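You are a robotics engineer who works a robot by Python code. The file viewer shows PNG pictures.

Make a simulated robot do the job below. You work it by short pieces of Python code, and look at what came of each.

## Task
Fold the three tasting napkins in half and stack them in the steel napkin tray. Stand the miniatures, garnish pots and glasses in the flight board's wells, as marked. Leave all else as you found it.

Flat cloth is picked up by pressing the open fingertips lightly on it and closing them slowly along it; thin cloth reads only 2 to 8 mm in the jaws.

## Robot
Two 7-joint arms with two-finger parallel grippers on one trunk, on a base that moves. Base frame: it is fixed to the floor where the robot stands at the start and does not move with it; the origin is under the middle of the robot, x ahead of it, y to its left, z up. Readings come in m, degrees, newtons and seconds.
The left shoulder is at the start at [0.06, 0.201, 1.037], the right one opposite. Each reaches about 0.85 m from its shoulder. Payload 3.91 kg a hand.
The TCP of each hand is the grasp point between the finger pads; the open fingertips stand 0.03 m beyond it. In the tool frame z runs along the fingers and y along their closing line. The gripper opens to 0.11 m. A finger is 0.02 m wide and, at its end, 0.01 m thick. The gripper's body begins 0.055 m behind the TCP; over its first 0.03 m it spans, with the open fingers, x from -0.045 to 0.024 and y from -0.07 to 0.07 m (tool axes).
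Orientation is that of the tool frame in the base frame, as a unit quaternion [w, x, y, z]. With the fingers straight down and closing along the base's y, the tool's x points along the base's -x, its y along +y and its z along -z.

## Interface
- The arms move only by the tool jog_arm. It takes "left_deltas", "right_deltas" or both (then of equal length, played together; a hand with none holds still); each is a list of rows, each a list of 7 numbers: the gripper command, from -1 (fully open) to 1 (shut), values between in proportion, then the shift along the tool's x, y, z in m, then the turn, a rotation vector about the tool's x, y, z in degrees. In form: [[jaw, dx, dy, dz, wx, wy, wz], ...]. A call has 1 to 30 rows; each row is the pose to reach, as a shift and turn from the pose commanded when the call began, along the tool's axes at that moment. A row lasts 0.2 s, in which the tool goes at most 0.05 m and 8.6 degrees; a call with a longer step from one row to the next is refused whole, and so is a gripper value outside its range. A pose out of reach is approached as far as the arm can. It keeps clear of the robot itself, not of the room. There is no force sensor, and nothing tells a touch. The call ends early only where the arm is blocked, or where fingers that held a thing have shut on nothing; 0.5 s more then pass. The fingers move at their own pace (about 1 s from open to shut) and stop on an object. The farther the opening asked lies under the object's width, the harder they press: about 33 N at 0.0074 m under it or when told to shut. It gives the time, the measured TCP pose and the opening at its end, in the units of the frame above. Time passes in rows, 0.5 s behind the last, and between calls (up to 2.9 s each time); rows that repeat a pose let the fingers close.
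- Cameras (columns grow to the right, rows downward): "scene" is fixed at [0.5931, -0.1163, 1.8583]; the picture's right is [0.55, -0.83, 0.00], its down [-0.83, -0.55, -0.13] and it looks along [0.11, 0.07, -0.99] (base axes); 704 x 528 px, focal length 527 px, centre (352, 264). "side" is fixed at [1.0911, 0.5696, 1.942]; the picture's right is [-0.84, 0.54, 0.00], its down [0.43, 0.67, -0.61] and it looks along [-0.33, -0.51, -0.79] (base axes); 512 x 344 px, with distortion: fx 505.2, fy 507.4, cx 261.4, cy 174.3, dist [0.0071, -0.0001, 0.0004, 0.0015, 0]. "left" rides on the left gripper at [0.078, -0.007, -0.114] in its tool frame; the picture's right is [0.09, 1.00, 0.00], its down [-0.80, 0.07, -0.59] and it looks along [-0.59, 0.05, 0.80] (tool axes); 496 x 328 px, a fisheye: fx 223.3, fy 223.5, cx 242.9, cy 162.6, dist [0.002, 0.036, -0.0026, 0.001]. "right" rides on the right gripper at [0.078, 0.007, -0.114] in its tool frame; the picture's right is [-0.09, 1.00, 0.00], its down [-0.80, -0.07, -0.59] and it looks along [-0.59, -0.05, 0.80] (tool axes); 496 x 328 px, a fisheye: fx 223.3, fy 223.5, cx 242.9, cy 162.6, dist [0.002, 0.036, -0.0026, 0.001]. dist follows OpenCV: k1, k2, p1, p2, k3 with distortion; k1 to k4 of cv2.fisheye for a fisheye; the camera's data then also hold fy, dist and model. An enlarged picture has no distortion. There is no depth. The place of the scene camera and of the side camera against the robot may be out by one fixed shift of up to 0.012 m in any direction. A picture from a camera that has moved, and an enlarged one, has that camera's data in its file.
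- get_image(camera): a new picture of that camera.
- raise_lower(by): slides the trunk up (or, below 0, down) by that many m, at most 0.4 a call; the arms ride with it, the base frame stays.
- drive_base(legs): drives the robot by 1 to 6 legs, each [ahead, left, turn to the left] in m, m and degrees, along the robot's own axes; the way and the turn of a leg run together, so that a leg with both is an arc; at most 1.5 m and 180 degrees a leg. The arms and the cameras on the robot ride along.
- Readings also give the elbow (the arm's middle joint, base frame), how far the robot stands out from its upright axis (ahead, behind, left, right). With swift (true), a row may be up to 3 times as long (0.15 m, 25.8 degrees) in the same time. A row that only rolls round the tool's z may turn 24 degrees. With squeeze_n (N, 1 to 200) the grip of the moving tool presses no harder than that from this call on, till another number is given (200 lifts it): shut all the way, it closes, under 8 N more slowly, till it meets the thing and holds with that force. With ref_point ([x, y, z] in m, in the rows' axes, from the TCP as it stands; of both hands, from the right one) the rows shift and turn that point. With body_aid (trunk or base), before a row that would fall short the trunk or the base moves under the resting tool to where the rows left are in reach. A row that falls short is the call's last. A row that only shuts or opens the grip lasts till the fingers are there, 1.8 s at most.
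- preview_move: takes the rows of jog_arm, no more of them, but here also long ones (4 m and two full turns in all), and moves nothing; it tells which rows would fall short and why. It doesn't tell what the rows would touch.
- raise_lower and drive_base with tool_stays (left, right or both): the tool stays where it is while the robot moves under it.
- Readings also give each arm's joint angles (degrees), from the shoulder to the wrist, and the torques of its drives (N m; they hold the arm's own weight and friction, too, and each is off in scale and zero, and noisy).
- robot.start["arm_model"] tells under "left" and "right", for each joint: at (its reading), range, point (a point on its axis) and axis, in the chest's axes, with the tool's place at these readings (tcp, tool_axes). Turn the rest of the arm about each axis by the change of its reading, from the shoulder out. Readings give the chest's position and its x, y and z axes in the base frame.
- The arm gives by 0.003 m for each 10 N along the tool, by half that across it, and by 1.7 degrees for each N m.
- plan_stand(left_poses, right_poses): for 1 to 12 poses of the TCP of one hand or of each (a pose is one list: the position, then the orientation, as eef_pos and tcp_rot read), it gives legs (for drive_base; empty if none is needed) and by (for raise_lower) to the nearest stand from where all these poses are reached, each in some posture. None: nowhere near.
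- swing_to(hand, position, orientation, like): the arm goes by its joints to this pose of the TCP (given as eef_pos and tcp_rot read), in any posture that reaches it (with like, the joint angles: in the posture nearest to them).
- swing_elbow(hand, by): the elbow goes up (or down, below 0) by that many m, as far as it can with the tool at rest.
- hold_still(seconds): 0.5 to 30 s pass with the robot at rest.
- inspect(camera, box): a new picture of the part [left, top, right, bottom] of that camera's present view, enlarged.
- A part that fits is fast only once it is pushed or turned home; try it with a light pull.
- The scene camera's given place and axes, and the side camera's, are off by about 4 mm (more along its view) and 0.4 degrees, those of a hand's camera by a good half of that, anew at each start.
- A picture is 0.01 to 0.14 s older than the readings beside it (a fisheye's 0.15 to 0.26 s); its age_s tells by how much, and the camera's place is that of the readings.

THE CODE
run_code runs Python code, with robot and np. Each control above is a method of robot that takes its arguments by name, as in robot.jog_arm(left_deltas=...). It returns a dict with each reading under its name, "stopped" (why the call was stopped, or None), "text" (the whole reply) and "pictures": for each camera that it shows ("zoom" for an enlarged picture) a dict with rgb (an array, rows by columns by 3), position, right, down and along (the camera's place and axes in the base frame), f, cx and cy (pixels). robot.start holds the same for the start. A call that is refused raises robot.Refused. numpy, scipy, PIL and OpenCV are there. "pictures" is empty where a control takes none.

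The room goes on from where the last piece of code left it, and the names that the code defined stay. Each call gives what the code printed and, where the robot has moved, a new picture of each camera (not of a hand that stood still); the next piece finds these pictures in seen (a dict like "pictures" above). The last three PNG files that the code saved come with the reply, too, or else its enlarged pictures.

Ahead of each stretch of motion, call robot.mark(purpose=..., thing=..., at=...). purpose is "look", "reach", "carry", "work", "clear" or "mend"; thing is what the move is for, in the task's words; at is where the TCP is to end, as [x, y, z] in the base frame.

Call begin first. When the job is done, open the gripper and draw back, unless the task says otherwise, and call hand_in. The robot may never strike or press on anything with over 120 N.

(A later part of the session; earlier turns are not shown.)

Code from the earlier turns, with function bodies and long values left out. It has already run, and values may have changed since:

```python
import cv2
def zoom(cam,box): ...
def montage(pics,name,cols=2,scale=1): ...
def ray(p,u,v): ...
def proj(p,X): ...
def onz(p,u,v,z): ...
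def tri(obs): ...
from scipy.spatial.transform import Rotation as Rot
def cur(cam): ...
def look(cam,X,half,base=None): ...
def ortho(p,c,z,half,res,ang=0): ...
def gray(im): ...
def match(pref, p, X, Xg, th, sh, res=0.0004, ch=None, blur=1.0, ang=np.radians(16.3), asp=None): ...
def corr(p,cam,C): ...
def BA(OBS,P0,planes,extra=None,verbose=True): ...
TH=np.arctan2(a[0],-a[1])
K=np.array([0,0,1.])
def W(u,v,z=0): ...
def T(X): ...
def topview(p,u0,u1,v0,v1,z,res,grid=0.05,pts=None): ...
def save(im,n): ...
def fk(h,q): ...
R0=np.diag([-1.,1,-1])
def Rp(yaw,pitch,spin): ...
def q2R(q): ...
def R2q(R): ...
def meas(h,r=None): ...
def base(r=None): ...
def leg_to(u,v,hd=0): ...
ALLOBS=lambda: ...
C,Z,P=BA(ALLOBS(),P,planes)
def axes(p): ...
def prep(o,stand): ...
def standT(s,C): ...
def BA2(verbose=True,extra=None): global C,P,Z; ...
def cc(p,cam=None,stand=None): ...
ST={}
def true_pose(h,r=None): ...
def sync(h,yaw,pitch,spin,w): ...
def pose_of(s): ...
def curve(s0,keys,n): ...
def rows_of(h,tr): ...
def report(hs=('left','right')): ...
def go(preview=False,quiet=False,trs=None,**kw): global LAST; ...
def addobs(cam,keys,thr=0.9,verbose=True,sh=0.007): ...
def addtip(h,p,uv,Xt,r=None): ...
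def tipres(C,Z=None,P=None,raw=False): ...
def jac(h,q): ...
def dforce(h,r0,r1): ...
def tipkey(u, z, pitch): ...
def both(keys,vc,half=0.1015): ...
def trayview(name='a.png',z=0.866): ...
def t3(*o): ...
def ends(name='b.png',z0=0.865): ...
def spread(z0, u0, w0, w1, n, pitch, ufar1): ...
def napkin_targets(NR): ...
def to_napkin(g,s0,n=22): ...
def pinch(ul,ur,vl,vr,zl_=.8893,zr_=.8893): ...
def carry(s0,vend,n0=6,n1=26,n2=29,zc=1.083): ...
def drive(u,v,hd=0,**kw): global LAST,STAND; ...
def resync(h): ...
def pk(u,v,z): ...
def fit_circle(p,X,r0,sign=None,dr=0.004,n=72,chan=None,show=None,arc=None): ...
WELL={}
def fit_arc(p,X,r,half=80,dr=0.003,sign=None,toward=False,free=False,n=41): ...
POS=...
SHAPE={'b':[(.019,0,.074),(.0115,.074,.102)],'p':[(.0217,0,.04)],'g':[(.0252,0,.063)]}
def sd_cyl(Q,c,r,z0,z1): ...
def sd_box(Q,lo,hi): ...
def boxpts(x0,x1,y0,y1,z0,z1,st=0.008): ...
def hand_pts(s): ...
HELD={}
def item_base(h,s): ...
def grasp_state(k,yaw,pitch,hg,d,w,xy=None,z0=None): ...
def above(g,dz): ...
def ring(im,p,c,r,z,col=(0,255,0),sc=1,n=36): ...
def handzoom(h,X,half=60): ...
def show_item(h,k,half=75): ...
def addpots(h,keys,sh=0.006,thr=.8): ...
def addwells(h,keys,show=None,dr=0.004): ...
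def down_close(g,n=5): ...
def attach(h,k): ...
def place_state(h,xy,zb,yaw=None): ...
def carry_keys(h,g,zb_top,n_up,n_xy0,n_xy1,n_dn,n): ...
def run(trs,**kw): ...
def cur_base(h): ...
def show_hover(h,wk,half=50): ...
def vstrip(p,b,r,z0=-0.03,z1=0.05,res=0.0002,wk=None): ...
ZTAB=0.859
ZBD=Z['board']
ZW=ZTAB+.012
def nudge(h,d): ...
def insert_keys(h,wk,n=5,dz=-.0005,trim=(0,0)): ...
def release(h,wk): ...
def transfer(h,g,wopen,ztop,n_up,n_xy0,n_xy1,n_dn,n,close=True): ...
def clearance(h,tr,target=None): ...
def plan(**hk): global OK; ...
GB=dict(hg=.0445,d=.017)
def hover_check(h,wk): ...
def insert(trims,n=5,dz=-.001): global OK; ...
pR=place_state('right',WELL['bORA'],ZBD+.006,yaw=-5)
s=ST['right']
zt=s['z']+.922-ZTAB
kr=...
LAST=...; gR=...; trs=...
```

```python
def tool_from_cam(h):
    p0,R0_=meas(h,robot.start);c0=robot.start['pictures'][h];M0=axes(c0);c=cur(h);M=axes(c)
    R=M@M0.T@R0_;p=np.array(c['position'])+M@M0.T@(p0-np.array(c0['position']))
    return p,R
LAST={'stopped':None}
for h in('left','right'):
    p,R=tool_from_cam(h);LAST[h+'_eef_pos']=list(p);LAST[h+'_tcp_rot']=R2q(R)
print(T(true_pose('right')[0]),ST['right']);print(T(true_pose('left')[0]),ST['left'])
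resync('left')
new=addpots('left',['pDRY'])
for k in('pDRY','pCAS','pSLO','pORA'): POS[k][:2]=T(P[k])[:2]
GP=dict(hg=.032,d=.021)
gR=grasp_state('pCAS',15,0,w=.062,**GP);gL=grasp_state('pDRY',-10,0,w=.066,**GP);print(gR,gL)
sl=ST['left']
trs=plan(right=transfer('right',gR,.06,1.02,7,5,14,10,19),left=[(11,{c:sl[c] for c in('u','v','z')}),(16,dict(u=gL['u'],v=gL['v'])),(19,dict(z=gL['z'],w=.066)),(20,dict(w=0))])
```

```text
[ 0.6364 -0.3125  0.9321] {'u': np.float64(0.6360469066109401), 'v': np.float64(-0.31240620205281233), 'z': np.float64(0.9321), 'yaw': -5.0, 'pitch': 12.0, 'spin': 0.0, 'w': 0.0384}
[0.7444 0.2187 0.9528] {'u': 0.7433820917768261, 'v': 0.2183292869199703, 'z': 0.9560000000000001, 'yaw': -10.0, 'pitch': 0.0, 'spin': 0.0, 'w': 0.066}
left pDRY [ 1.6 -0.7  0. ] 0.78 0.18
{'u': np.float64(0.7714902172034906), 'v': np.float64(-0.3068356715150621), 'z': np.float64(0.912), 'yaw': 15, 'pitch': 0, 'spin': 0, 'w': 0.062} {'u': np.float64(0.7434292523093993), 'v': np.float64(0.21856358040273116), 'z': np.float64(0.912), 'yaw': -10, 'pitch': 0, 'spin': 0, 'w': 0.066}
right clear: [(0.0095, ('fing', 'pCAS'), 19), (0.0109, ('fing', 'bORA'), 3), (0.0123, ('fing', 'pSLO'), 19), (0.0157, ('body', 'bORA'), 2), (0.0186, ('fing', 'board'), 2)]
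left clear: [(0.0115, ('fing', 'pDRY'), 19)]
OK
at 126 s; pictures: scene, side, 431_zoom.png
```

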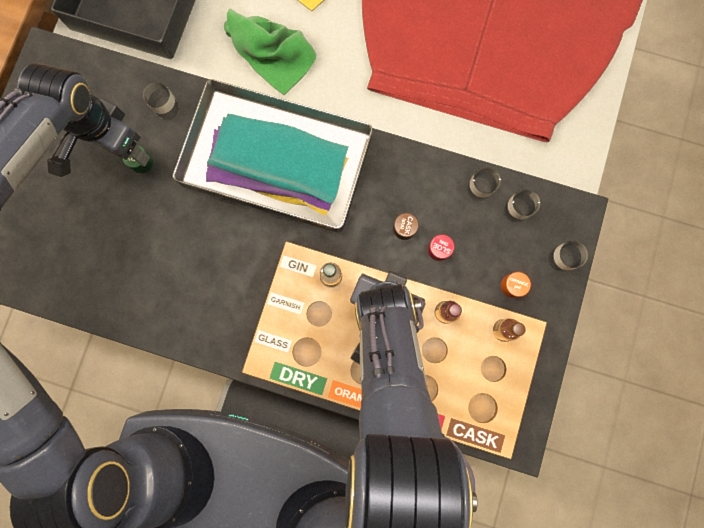

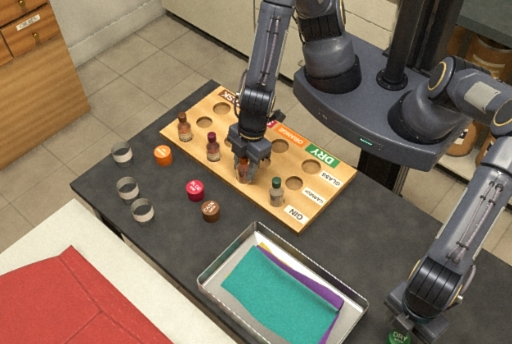

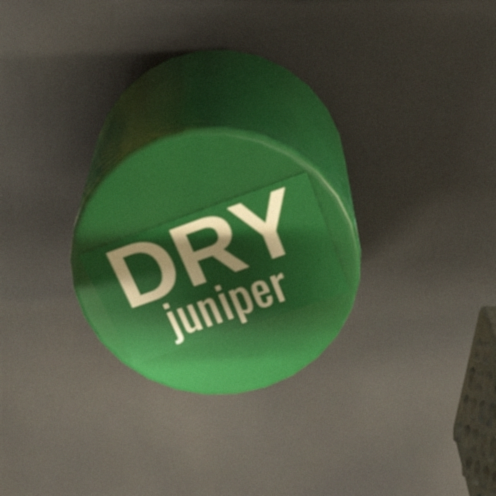

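```python
GP=dict(hg=.029,d=.021);POS['pDRY'][:2]+=[.001,-.0006]
gR=grasp_state('pCAS',15,0,w=.062,**GP);gL=grasp_state('pDRY',-10,0,w=.066,**GP)
trs=plan(right=transfer('right',gR,.06,1.02,7,5,14,10,19),left=[(11,{c:sl[c] for c in('u','v','z')}),(16,dict(u=gL['u'],v=gL['v'])),(19,dict(z=gL['z'],w=.066)),(20,dict(w=0))])
if OK:
    robot.mark(purpose='reach',thing='cask and dry garnish pots',at=list(W(gR['u'],gR['v'],gR['z'])))
    run(trs)
    attach('right','pCAS');attach('left','pDRY')
    zl,a=show_item('left','pDRY',55);zr,b=show_item('right','pCAS',55);montage([a,b],'a.png',2)
    for h,z,k in(('left',zl,'pDRY'),('right',zr,'pCAS')):
        A,r,e_=fit_arc(cc(z),W(*POS[k])+K*.0005,.0215,75,toward=True);print(h,'foot arc',np.round((T(A)-cur_base(h))*1e3,1),round(e_,2))
    for h in('left','right'): resync(h)
    pL=place_state('left',WELL['pDRY'],ZBD+.005,yaw=-20);pR=place_state('right',WELL['pCAS'],ZBD+.005,yaw=-10)
    trs=plan(left=carry_keys('left',pL,.925,6,3,21,16,23),right=carry_keys('right',pR,.992,8,4,17,14,23))
```

```text
right clear: [(0.0095, ('fing', 'pCAS'), 19), (0.0109, ('fing', 'bORA'), 3), (0.012, ('fing', 'pSLO'), 19), (0.0157, ('body', 'bORA'), 2), (0.0186, ('fing', 'board'), 2)]
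left clear: [(0.0114, ('fing', 'pDRY'), 16)]
OK
right TCP [ 0.7715 -0.3067  0.9092] err mm [-0.   0.2  0.2] rot err [-0.12 -0.11 -0.12] open 0.0423 q [-14.9, 61.9, -12.1, 68.9, -11.7, 53.2, 1.0] tau [-6.52, -16.4, -0.4, -5.27, -0.02, -0.24, -0.09]
left TCP [0.7439 0.2177 0.9093] err mm [-0.5 -0.3  0.3] rot err [-0.03 -0.11 -0.02] open 0.0423 q [28.5, 51.9, 13.0, 67.3, -34.4, 58.5, -13.3] tau [-4.75, -20.48, 2.57, -4.8, -0.05, -0.02, -0.07]
stopped None clock 131.5 chest z 1.1258
right pCAS offset in tool [ 0.0879 -0.0616 50.2002]
left pDRY offset in tool [-0.3695  0.375  50.3008]
left foot arc [0.9 0.4 0.5] 0.18
right foot arc [0.7 0.7 0.5] 0.25
left clear: [(0.005, ('item', 'board'), 23), (0.0187, ('item', 'tray'), 9), (0.0244, ('body', 'bDRY'), 23)]
right clear: [(0.005, ('item', 'board'), 23), (0.0178, ('item', 'bSLO'), 12), (0.0188, ('fing', 'pSLO'), 1)]
OK
at 132 s; pictures: scene, right, left, side, a.png
```

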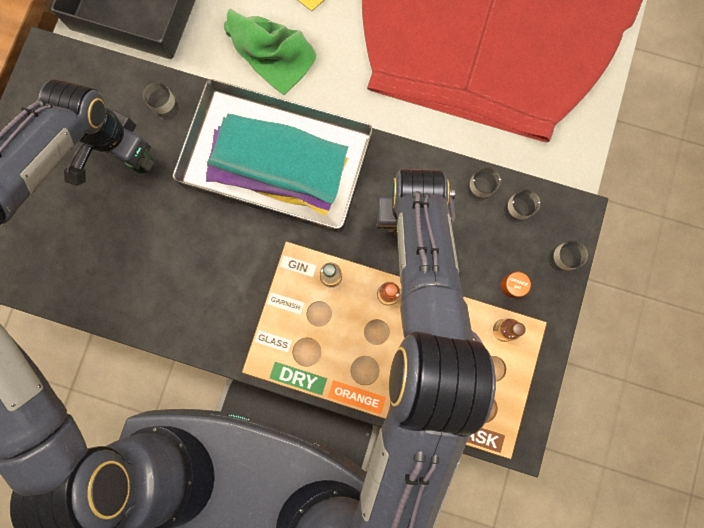

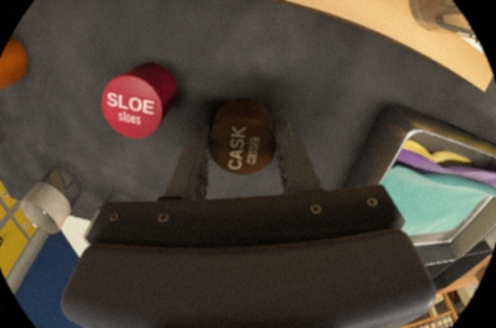

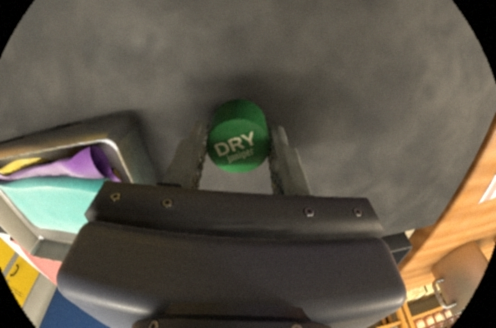

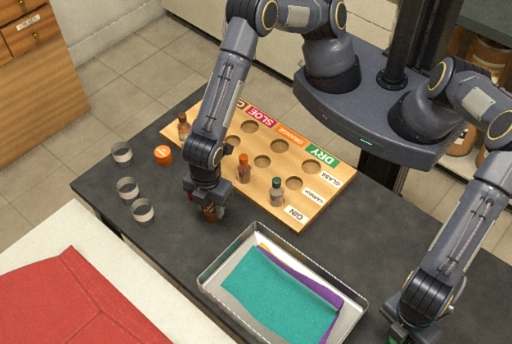

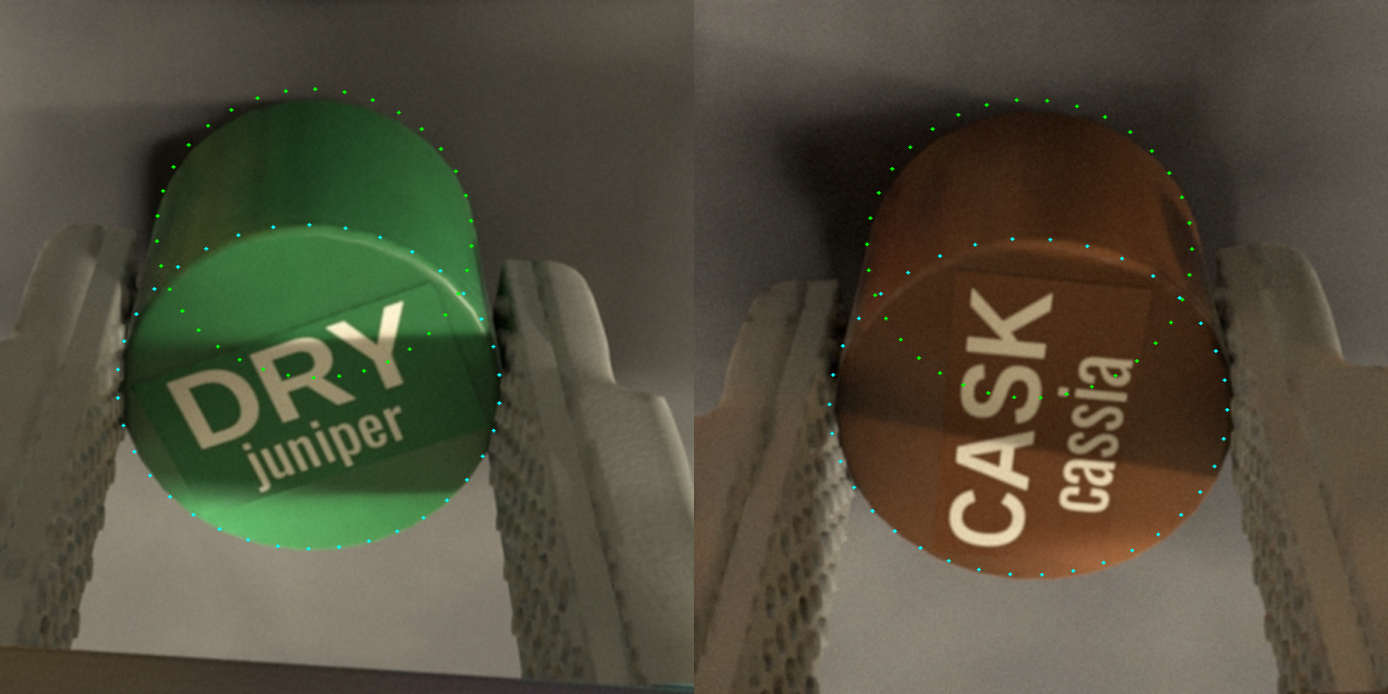

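```python
SHAPE['p']=[(.0215,0,.04)]
robot.mark(purpose='carry',thing='cask and dry garnish pots',at=list(W(pR['u'],pR['v'],.921)))
run(trs)
zz,ims,st=hover_check('left','pDRY');zz2,ims2,st2=hover_check('right','pCAS');montage(ims+ims2,'a.png',2);montage(st+st2,'b.png',4,1.2)
```

```text
clock: 133.8
left_eef_pos: [0.6466, 0.3415, 0.9755]
left_tcp_rot: [0.0, -0.038, 0.999, -0.001]
left_opening: 0.0423
left_joint angles: [23.1, 40.8, 15.4, 80.4, -34.6, 60.2, -5.5]
left_joint torques: [-5.33, -18.15, 2.65, -4.79, -0.17, -0.02, 0.01]
left_elbow: [0.377, 0.294, 1.336]
right_eef_pos: [0.8026, -0.1329, 1.0392]
right_tcp_rot: [-0.001, -0.231, 0.973, 0.0]
right_opening: 0.0241
right_joint angles: [-17.7, 43.2, -13.5, 76.5, -11.8, 64.3, 2.1]
right_joint torques: [-6.15, -14.02, -0.6, -6.5, -0.14, 0.05, -0.04]
right_elbow: [0.554, -0.269, 1.381]
left joints allow a turn about the tool's z of: [180.0, -230.0]
right joints allow a turn about the tool's z of: [210.0, -190.0]
trunk travel left (down, up): [-0.57, 0.02]
robot x, y, heading: [0.2217, -0.1327, 15.7]
stands out: [0.6, 0.29, 0.44, 0.29]
chest position: [0.2266, -0.1328, 1.1254]
chest axes: [[0.9623, 0.2719, -0.0024], [-0.2719, 0.9623, -0.0006], [0.0022, 0.0012, 1.0]]
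stopped in row 8 (right hand): the held thing left the tool; the commanded pose is now the measured one
left TCP [0.7165 0.1516 0.9755] err mm [148.7 354.4  36. ] rot err [-0.11  0.04  8.38] open 0.0423 q [23.1, 40.8, 15.4, 80.4, -34.6, 60.2, -5.5] tau [-5.33, -18.15, 2.65, -4.79, -0.17, -0.02, 0.01]
right TCP [ 0.7359 -0.3474  1.0392] err mm [166.7 185.   99.8] rot err [ 0.03  0.11 20.74] open 0.0241 q [-17.7, 43.2, -13.5, 76.5, -11.8, 64.3, 2.1] tau [-6.15, -14.02, -0.6, -6.5, -0.14, 0.05, -0.04]
stopped stopped in row 8 (right hand): the held thing left the tool; the commanded pose is now the measured one clock 133.8 chest z 1.1254
left foot - well mm [148.7 354.3  41. ]
hand well seen at [ 0.4 -2.1] 0.37 strip right = [-0.1627 -0.9867]
side well seen at [ 0.1 -0.1] 0.11 strip right = [-0.1959  0.9806]
right foot - well mm [166.6 184.9 104.8]
hand well seen at [-2.  -0.3] 0.31 strip right = [ 0.0932 -0.9957]
side well seen at [0.9 1.6] 0.44 strip right = [-0.7836  0.6213]
at 134 s; pictures: scene, right, left, side, a.png, b.png
```

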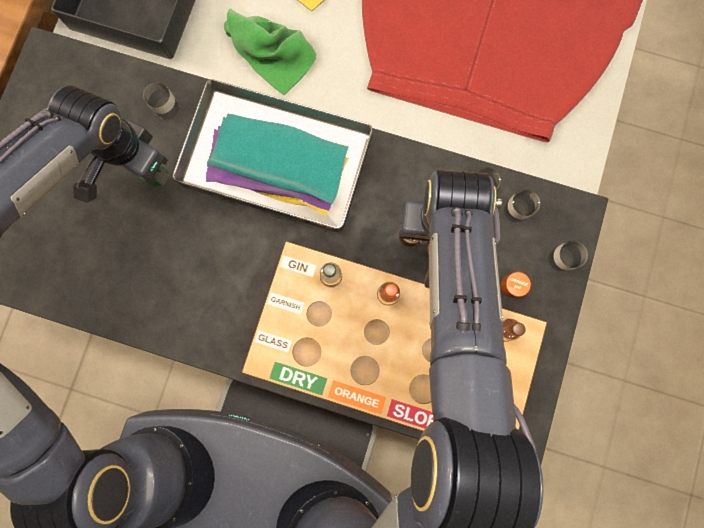

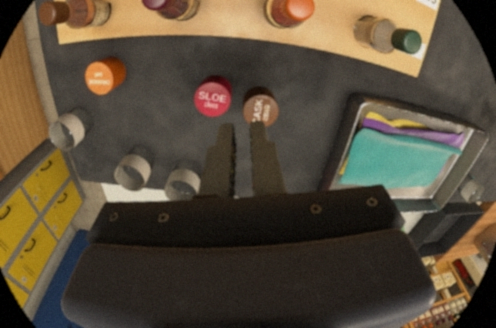

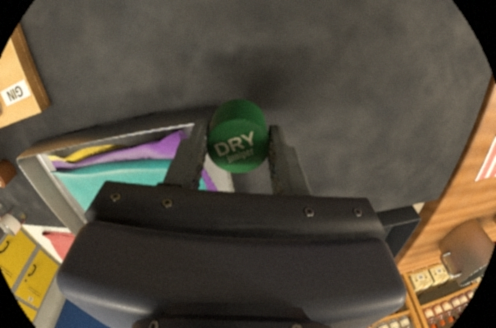

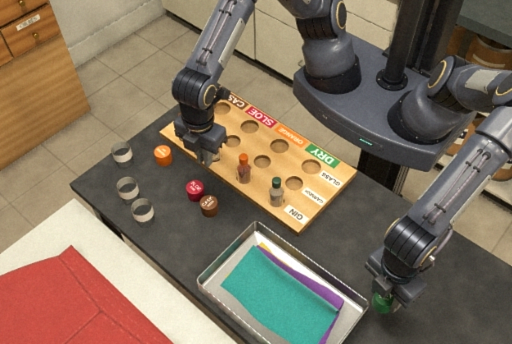

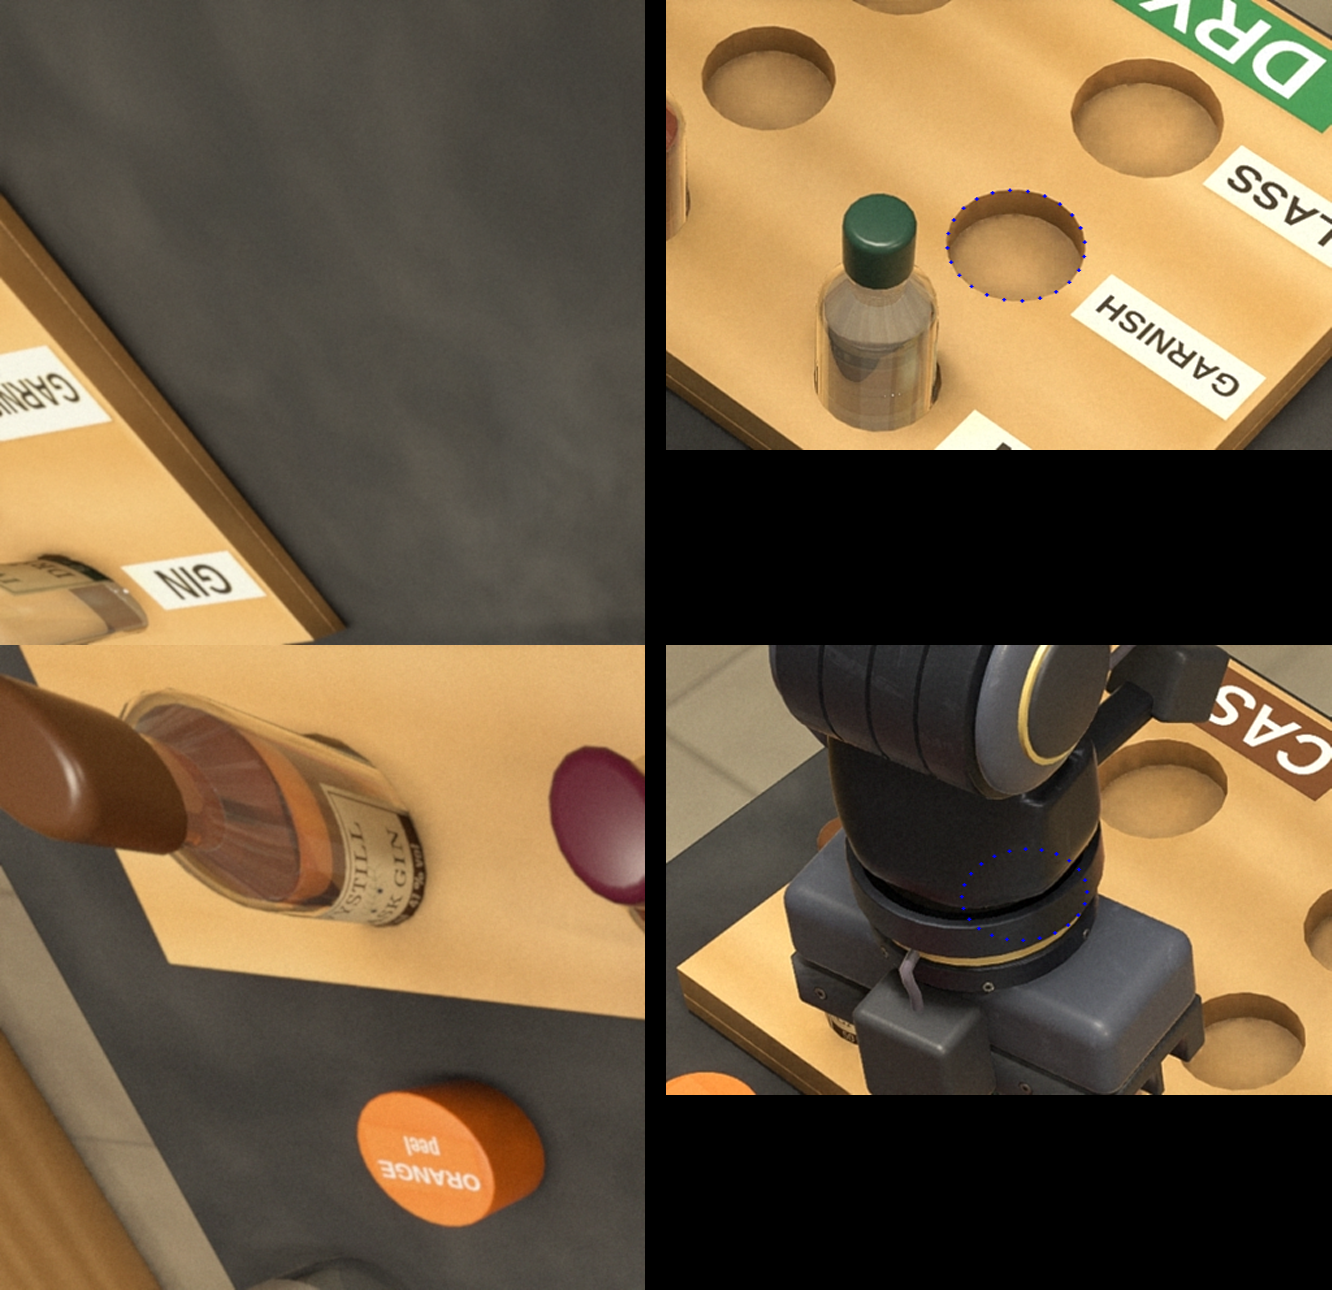

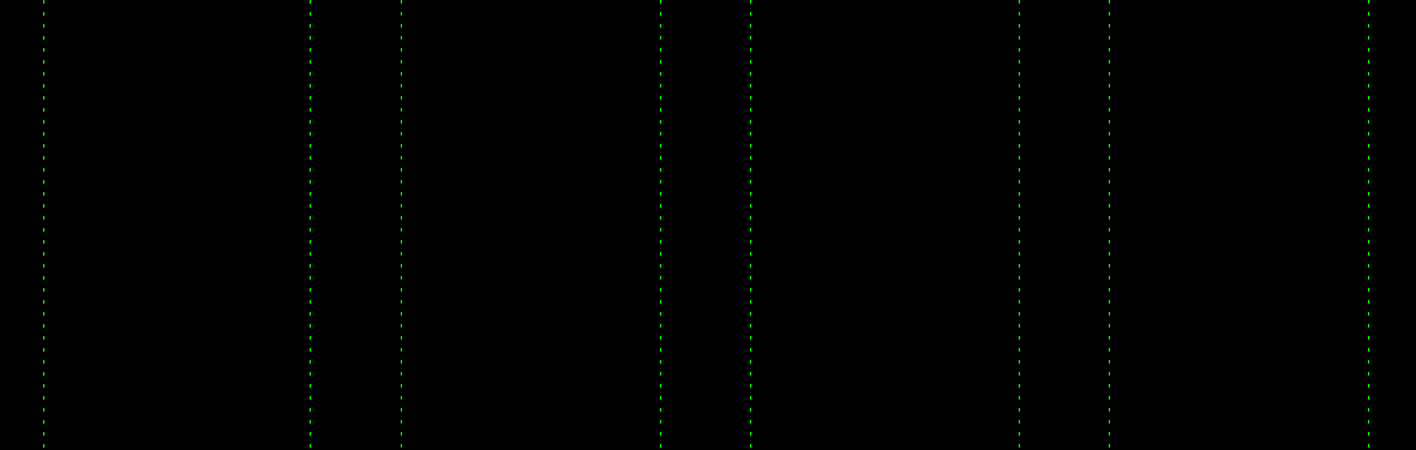

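```python
RSTOP=LAST
def sync_free(h,w):
    p,R=true_pose(h);M=Rot.from_euler('z',-TH).as_matrix()@R@R0
    e=Rot.from_matrix(M).as_euler('ZYX',degrees=True);print(h,e);sync(h,float(e[0]),float(round(-e[1])),0,w)
offR=HELD.pop('right')
sync_free('right',LAST['right_opening']);sync_free('left',LAST['left_opening'])
zs=look('side',W(.76,-.33,.89),43);zr=handzoom('right',W(.76,-.33,.89),45)
b=cur_base('left');zl=handzoom('left',W(*b)+K*.03,55);im=cv2.resize(zl['rgb'],None,fx=1.3,fy=1.3)
ring(im,cc(zl),b,.0215,b[2],sc=1.3);ring(im,cc(zl),b,.0215,b[2]+.04,(0,255,255),1.3)
montage([cv2.resize(zs['rgb'],None,fx=1.3,fy=1.3),cv2.resize(zr['rgb'],None,fx=1.3,fy=1.3),im],'a.png',2)
for k in('pCAS','pSLO'):
    X=W(*POS[k][:2],Z['pot'])
    if k=='pCAS': X=onz(cc(cur('side'),'side'),209,202,Z['pot'])
    for z in(zs,zr):
        Y,r,e_=fit_circle(cc(z),X,.0213,dr=.005);print(k,z['cam'],T(Y),round(r,4),round(e_,2))
```

```text
right [10.7357  0.1115  0.0265]
left [-11.6183   0.0044  -0.1145]
pCAS side [ 0.7629 -0.3206  0.8984] 0.0217 0.08
pCAS right [ 0.7636 -0.3211  0.8984] 0.0214 0.06
pSLO side [ 0.753  -0.3807  0.8984] 0.0218 0.09
pSLO right [ 0.7538 -0.3811  0.8984] 0.0215 0.13
at 134 s; pictures: a.png
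```

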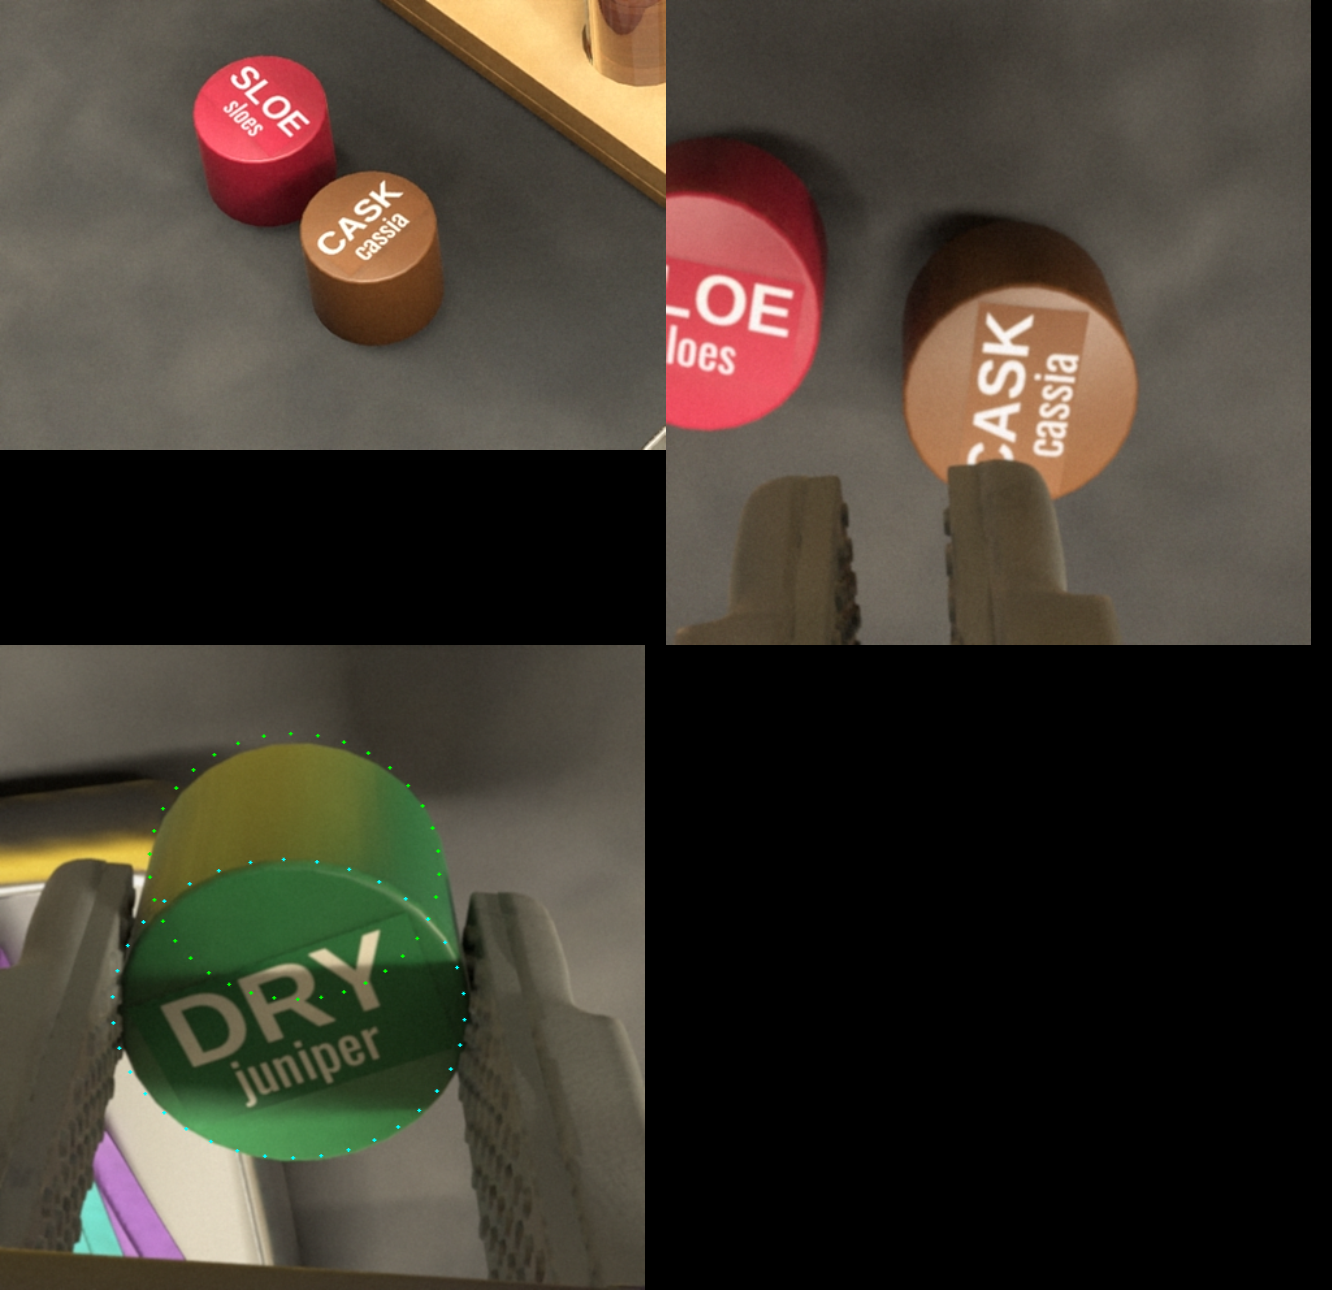

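```python
POS['pCAS']=np.array([.7632,-.3208,ZTAB]);POS['pSLO'][:2]=[.7533,-.3809]
GP=dict(hg=.0265,d=.021)
gR=grasp_state('pCAS',45,0,w=.062,**GP);sr=ST['right'];sl=ST['left']
pL=place_state('left',WELL['pDRY'],ZBD+.005,yaw=-20)
kr=[(4,dict(w=.062)),(9,dict(u=gR['u'],v=gR['v'],yaw=45)),(10,dict(z=.955)),(17,dict(z=gR['z'],w=.062)),(18,dict(w=0))]
kl=[(10,dict(z=sl['z']-.004)),(15,dict(u=pL['u'],v=pL['v'],yaw=-20)),(17,dict(z=pL['z'])),(18,dict(z=pL['z']))]
trs=plan(left=kl,right=kr)
if OK:
    robot.mark(purpose='mend',thing='cask garnish pot',at=list(W(gR['u'],gR['v'],gR['z'])))
    run(trs,squeeze_n=28)
    attach('right','pCAS')
    zz,ims,st=hover_check('left','pDRY');zr,b=show_item('right','pCAS',55);montage(ims+[b],'a.png',2);montage(st,'b.png',2,2)
```

```text
left clear: [(0.005, ('item', 'board'), 17), (0.0187, ('item', 'tray'), 4), (0.0244, ('body', 'bDRY'), 17)]
right clear: [(0.0097, ('fing', 'pCAS'), 17), (0.018, ('fing', 'pSLO'), 13)]
OK
left TCP [ 0.5677 -0.2034  0.939 ] err mm [-0.1 -0.6 -0.5] rot err [ 0.07 -0.14 -0.1 ] open 0.0421 q [-20.9, 49.1, 15.2, 106.4, -42.2, 45.3, 47.5] tau [-4.32, -14.7, 2.73, -3.7, -0.04, 0.02, -0.07]
right TCP [ 0.7635 -0.3212  0.9068] err mm [ 0.3 -0.4  0.3] rot err [0.11 0.03 0.05] open 0.0421 q [-10.2, 59.9, -6.0, 71.6, -18.6, 52.7, -26.2] tau [-5.29, -16.32, -0.61, -5.04, -0.29, 0.06, -0.14]
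stopped None clock 139.3 chest z 1.125
right pCAS offset in tool [-0.0194  0.4665 47.8009]
left foot - well mm [ 0.1 -0.5  4.5]
hand well seen at [0.1 0.5] 0.09 strip right = [-0.299  -0.9543]
side well seen at [ 0.  -0.2] 0.09 strip right = [-0.5773  0.8165]
at 139 s; pictures: scene, right, left, side, a.png, b.png
```

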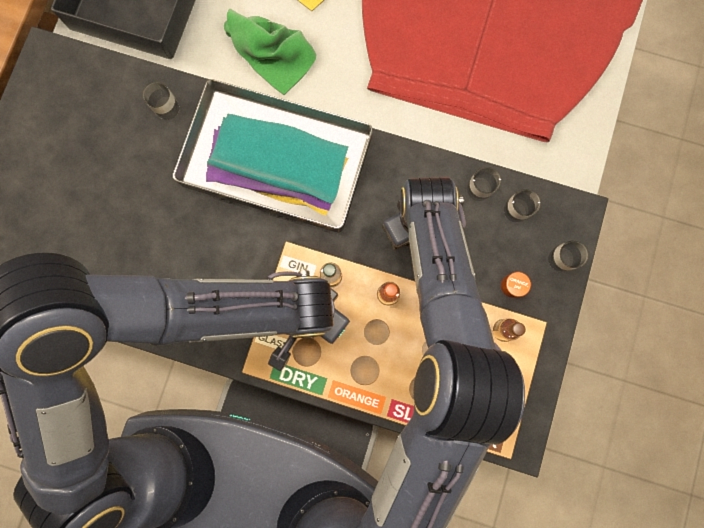

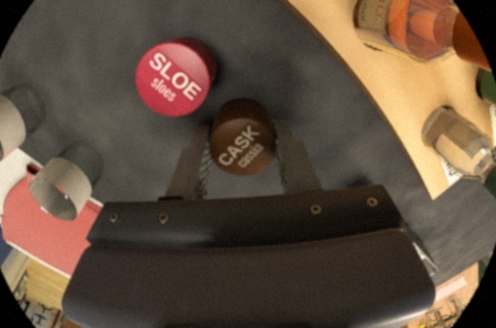

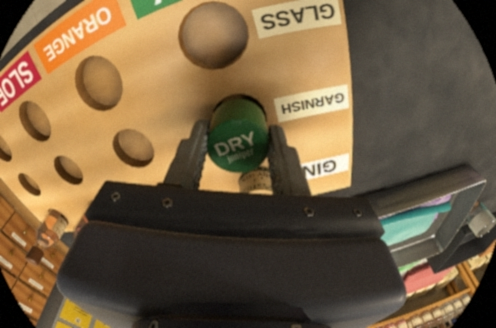

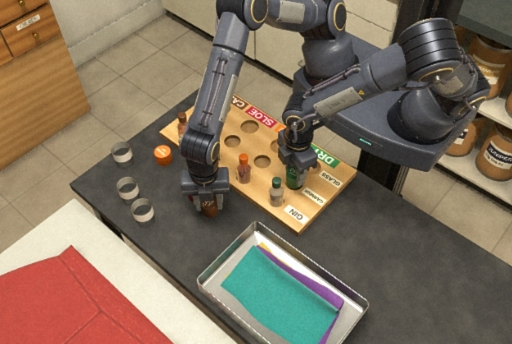

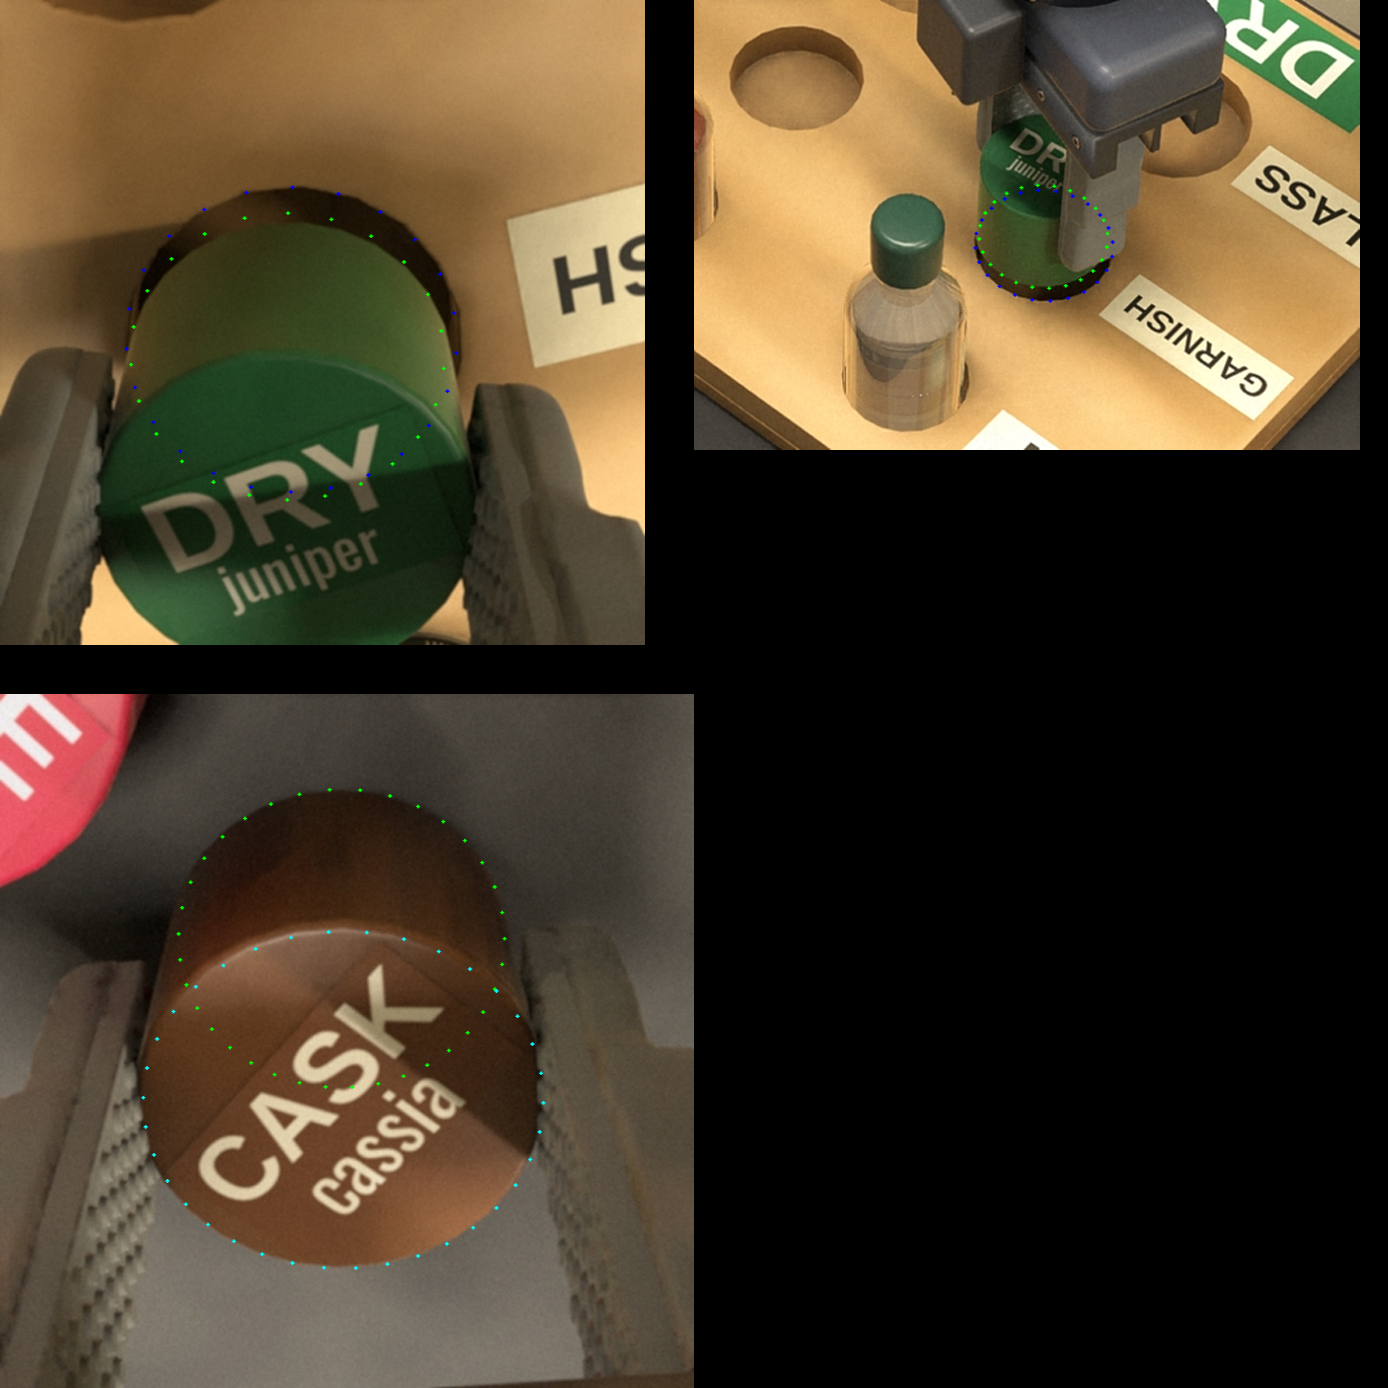

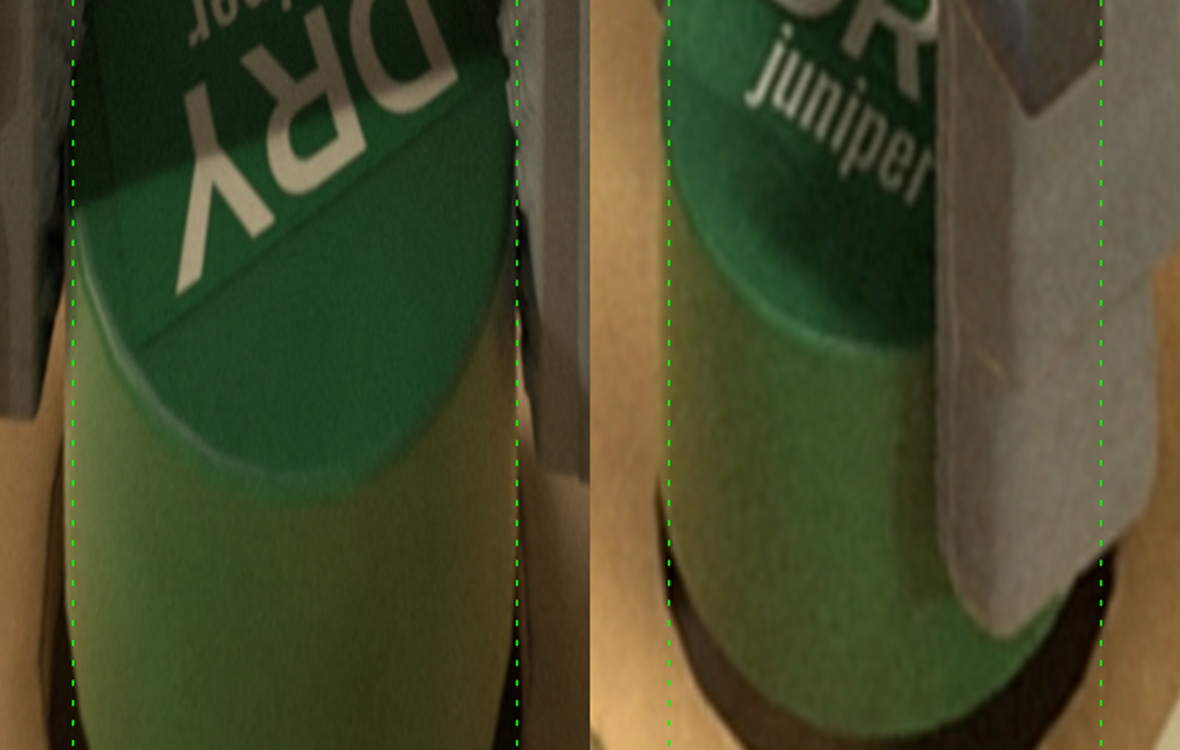

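```python
r1=LAST;resync('right');sl=ST['left'];sr=ST['right'];b=cur_base('left')
kl=[(1,dict(u=sl['u']-.0008,v=sl['v']+.0005)),(6,dict(z=sl['z']+ZW-.001-b[2]))]
kr=[(6,dict(z=sr['z']+.06))]
trs={'left':curve(sl,kl,6),'right':curve(sr,kr,6)}
for h in trs:
    for s in trs[h]: s['w']=0
robot.mark(purpose='carry',thing='dry and cask garnish pots',at=list(W(sl['u'],sl['v'],.921)))
run(trs);print(dforce('left',r1,LAST),cur_base('left'))
def show_held(h,half=55):
    b=cur_base(h);k=HELD[h][0];r,_,z1=SHAPE[k[0]][0];z=handzoom(h,W(*b)+K*.03,half);im=cv2.resize(z['rgb'],None,fx=1.3,fy=1.3)
    ring(im,cc(z),b,r,b[2],sc=1.3);ring(im,cc(z),b,r,b[2]+z1,(0,255,255),1.3);return im
montage([show_held('right'),cv2.resize(look('side',W(*WELL['pDRY'])+K*.02,43)['rgb'],None,fx=1.3,fy=1.3)],'a.png',2)
```

```text
left TCP [ 0.5673 -0.2038  0.9204] err mm [ 0.3 -1.5 -0.4] rot err [ 0.07 -0.14 -0.22] open 0.0421 q [-20.4, 51.7, 14.6, 106.6, -44.9, 43.0, 49.5] tau [-4.11, -15.22, 2.63, -3.28, -0.05, -0.09, -0.03]
right TCP [ 0.7636 -0.3213  0.9665] err mm [ 0.1 -0.  -0.3] rot err [-0.03  0.11  0.05] open 0.0421 q [-12.1, 54.1, -5.3, 71.0, -18.0, 59.4, -26.6] tau [-6.22, -16.52, -0.05, -6.2, -0.15, -0.01, -0.09]
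stopped None clock 141.0 chest z 1.1256
[ 0.662  -1.1247 -1.4788] [ 0.5678 -0.2039  0.8701]
at 141 s; pictures: scene, right, left, side, a.png
```

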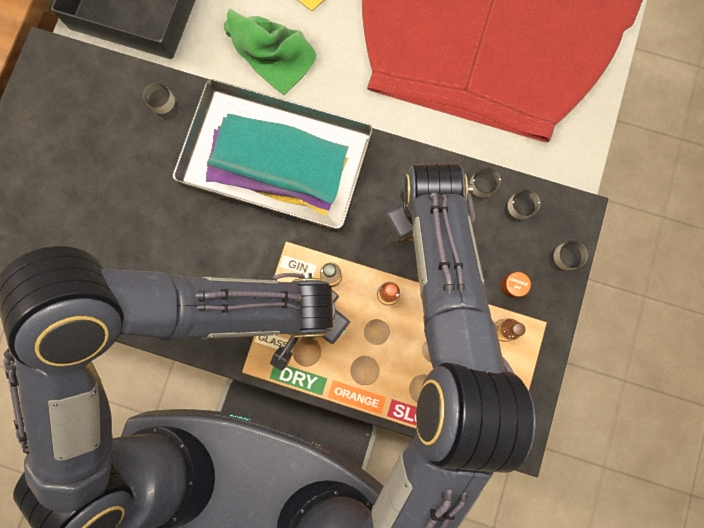

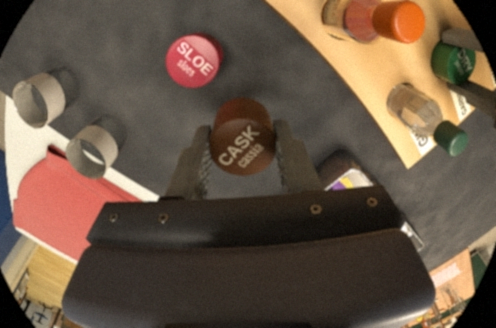

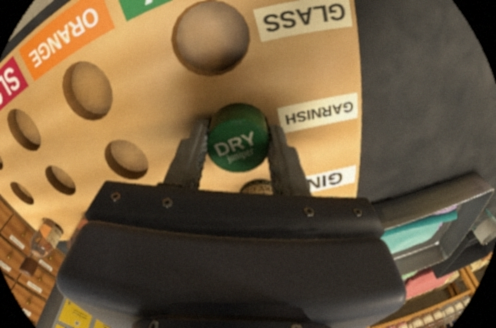

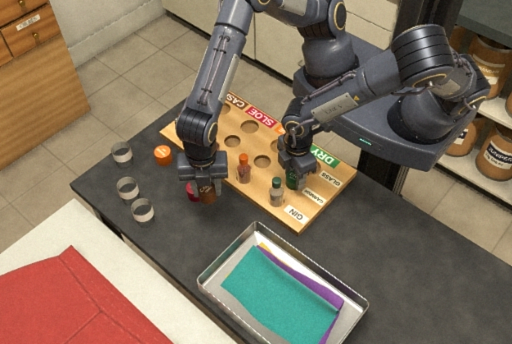

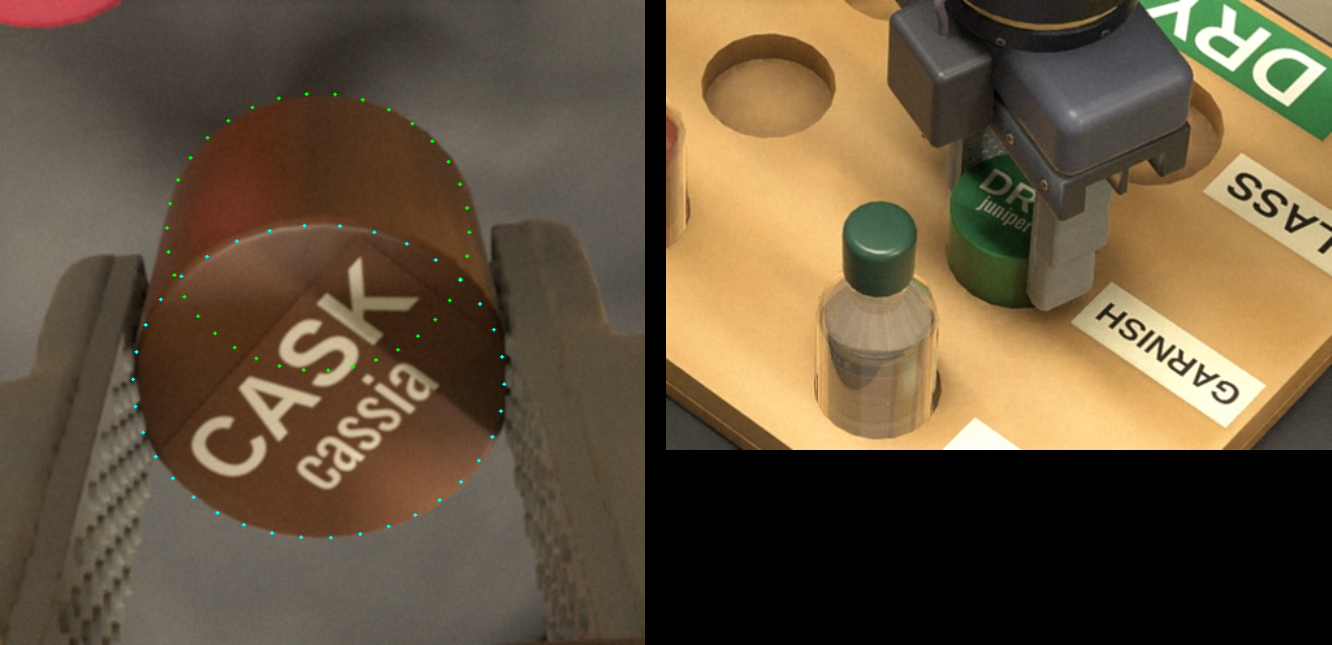

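```python
GG=dict(hg=.046,d=.015)
def prev_pose(h,states):
    rows,_,_=rows_of(h,states);return robot.preview_move(**{h+'_deltas':rows})['text']
for h,k,wk,yp,yw in(('left','g4','gDRY',15,-30),('right','g3','gCAS',-15,-20),('right','g2','gSLO',-10,-5),('right','g1','gORA',0,10)):
    a=grasp_state(k,yp,10,w=.07,**GG);b=grasp_state(k,yw,10,w=.07,xy=WELL[wk][:2],z0=ZW,**GG)
    print(k,prev_pose(h,[above(ST[h],.12),above(a,.08),a,above(a,.08),above(b,.12),b]))
release('left','pDRY')
for h in('left','right'): resync(h)
gL=grasp_state('g4',15,10,w=.072,**GG)
pR=place_state('right',WELL['pCAS'],ZBD+.005,yaw=-10);s=ST['right'];zt=s['z']+.99-cur_base('right')[2]
kr=[(1,{c:s[c] for c in('u','v','z','yaw')}),(7,dict(z=zt)),(8,dict(u=.71)),(10,dict(v=-.462)),(14,dict(z=zt-.003)),(17,dict(u=pR['u'],v=pR['v'],yaw=-10)),(22,dict(z=pR['z']))]
kl=transfer('left',above(gL,.045),.062,1.01,7,4,21,15,22,close=False)
kl=[(t,{c:x for c,x in d.items() if not(c=='u' and t==4)}) for t,d in kl]+[(9,dict(u=ST['left']['u']+.01))];kl+= [(4,dict(u=ST['left']['u']))];kl.sort(key=lambda x:x[0])
trs=plan(left=kl,right=kr)
```

```text
g4 every row is in reach
g3 every row is in reach
g2 every row is in reach
g1 every row is in reach
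left clear: [(0.0084, ('fing', 'board'), 2), (0.0085, ('fing', 'pDRY'), 2), (0.0127, ('body', 'bDRY'), 2), (0.0163, ('fing', 'g4'), 22)]
right clear: [(0.005, ('item', 'board'), 22), (0.0159, ('item', 'bCAS'), 13), (0.0228, ('fing', 'board'), 22), (0.0238, ('body', 'bCAS'), 22)]
OK
at 141 s; pictures: scene, side
```

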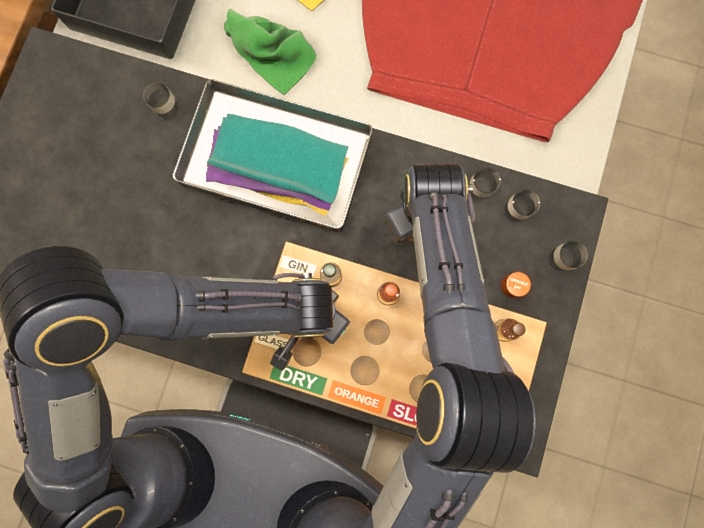

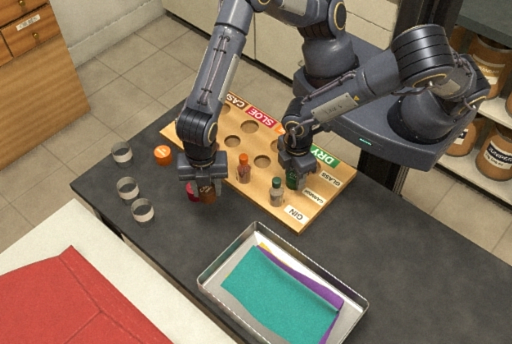

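```python
robot.mark(purpose='carry',thing='cask garnish pot',at=list(W(pR['u'],pR['v'],.919)))
run(trs)
assert not LAST['stopped']
zz,ims,st=hover_check('right','pCAS');zl,a=show_item('left','g4',60);montage(ims+[a],'a.png',2);montage(st,'b.png',2,2)
```

```text
left TCP [0.858  0.2111 0.9643] err mm [-1.5  2.8 -0.5] rot err [-0.27  0.34  0.1 ] open 0.0711 q [18.8, 61.8, 8.9, 38.5, -29.0, 66.4, 6.6] tau [-6.52, -22.83, 1.44, -5.32, -0.15, -0.28, 0.01]
right TCP [ 0.5683 -0.532   0.9371] err mm [-0.8  0.3  0.1] rot err [ 0.03  0.11 -0.13] open 0.0421 q [2.5, 28.1, -22.9, 113.6, -14.5, 33.3, -0.7] tau [-4.41, -11.26, -0.86, -4.03, -0.16, 0.02, -0.07]
stopped None clock 145.7 chest z 1.1258
right foot - well mm [-0.9  0.4  5.1]
hand well seen at [-0.3 -0.3] 0.09 strip right = [-0.26   -0.9656]
side well seen at [-0.1 -0.3] 0.1 strip right = [-0.7733  0.634 ]
at 146 s; pictures: scene, right, left, side, a.png, b.png
```

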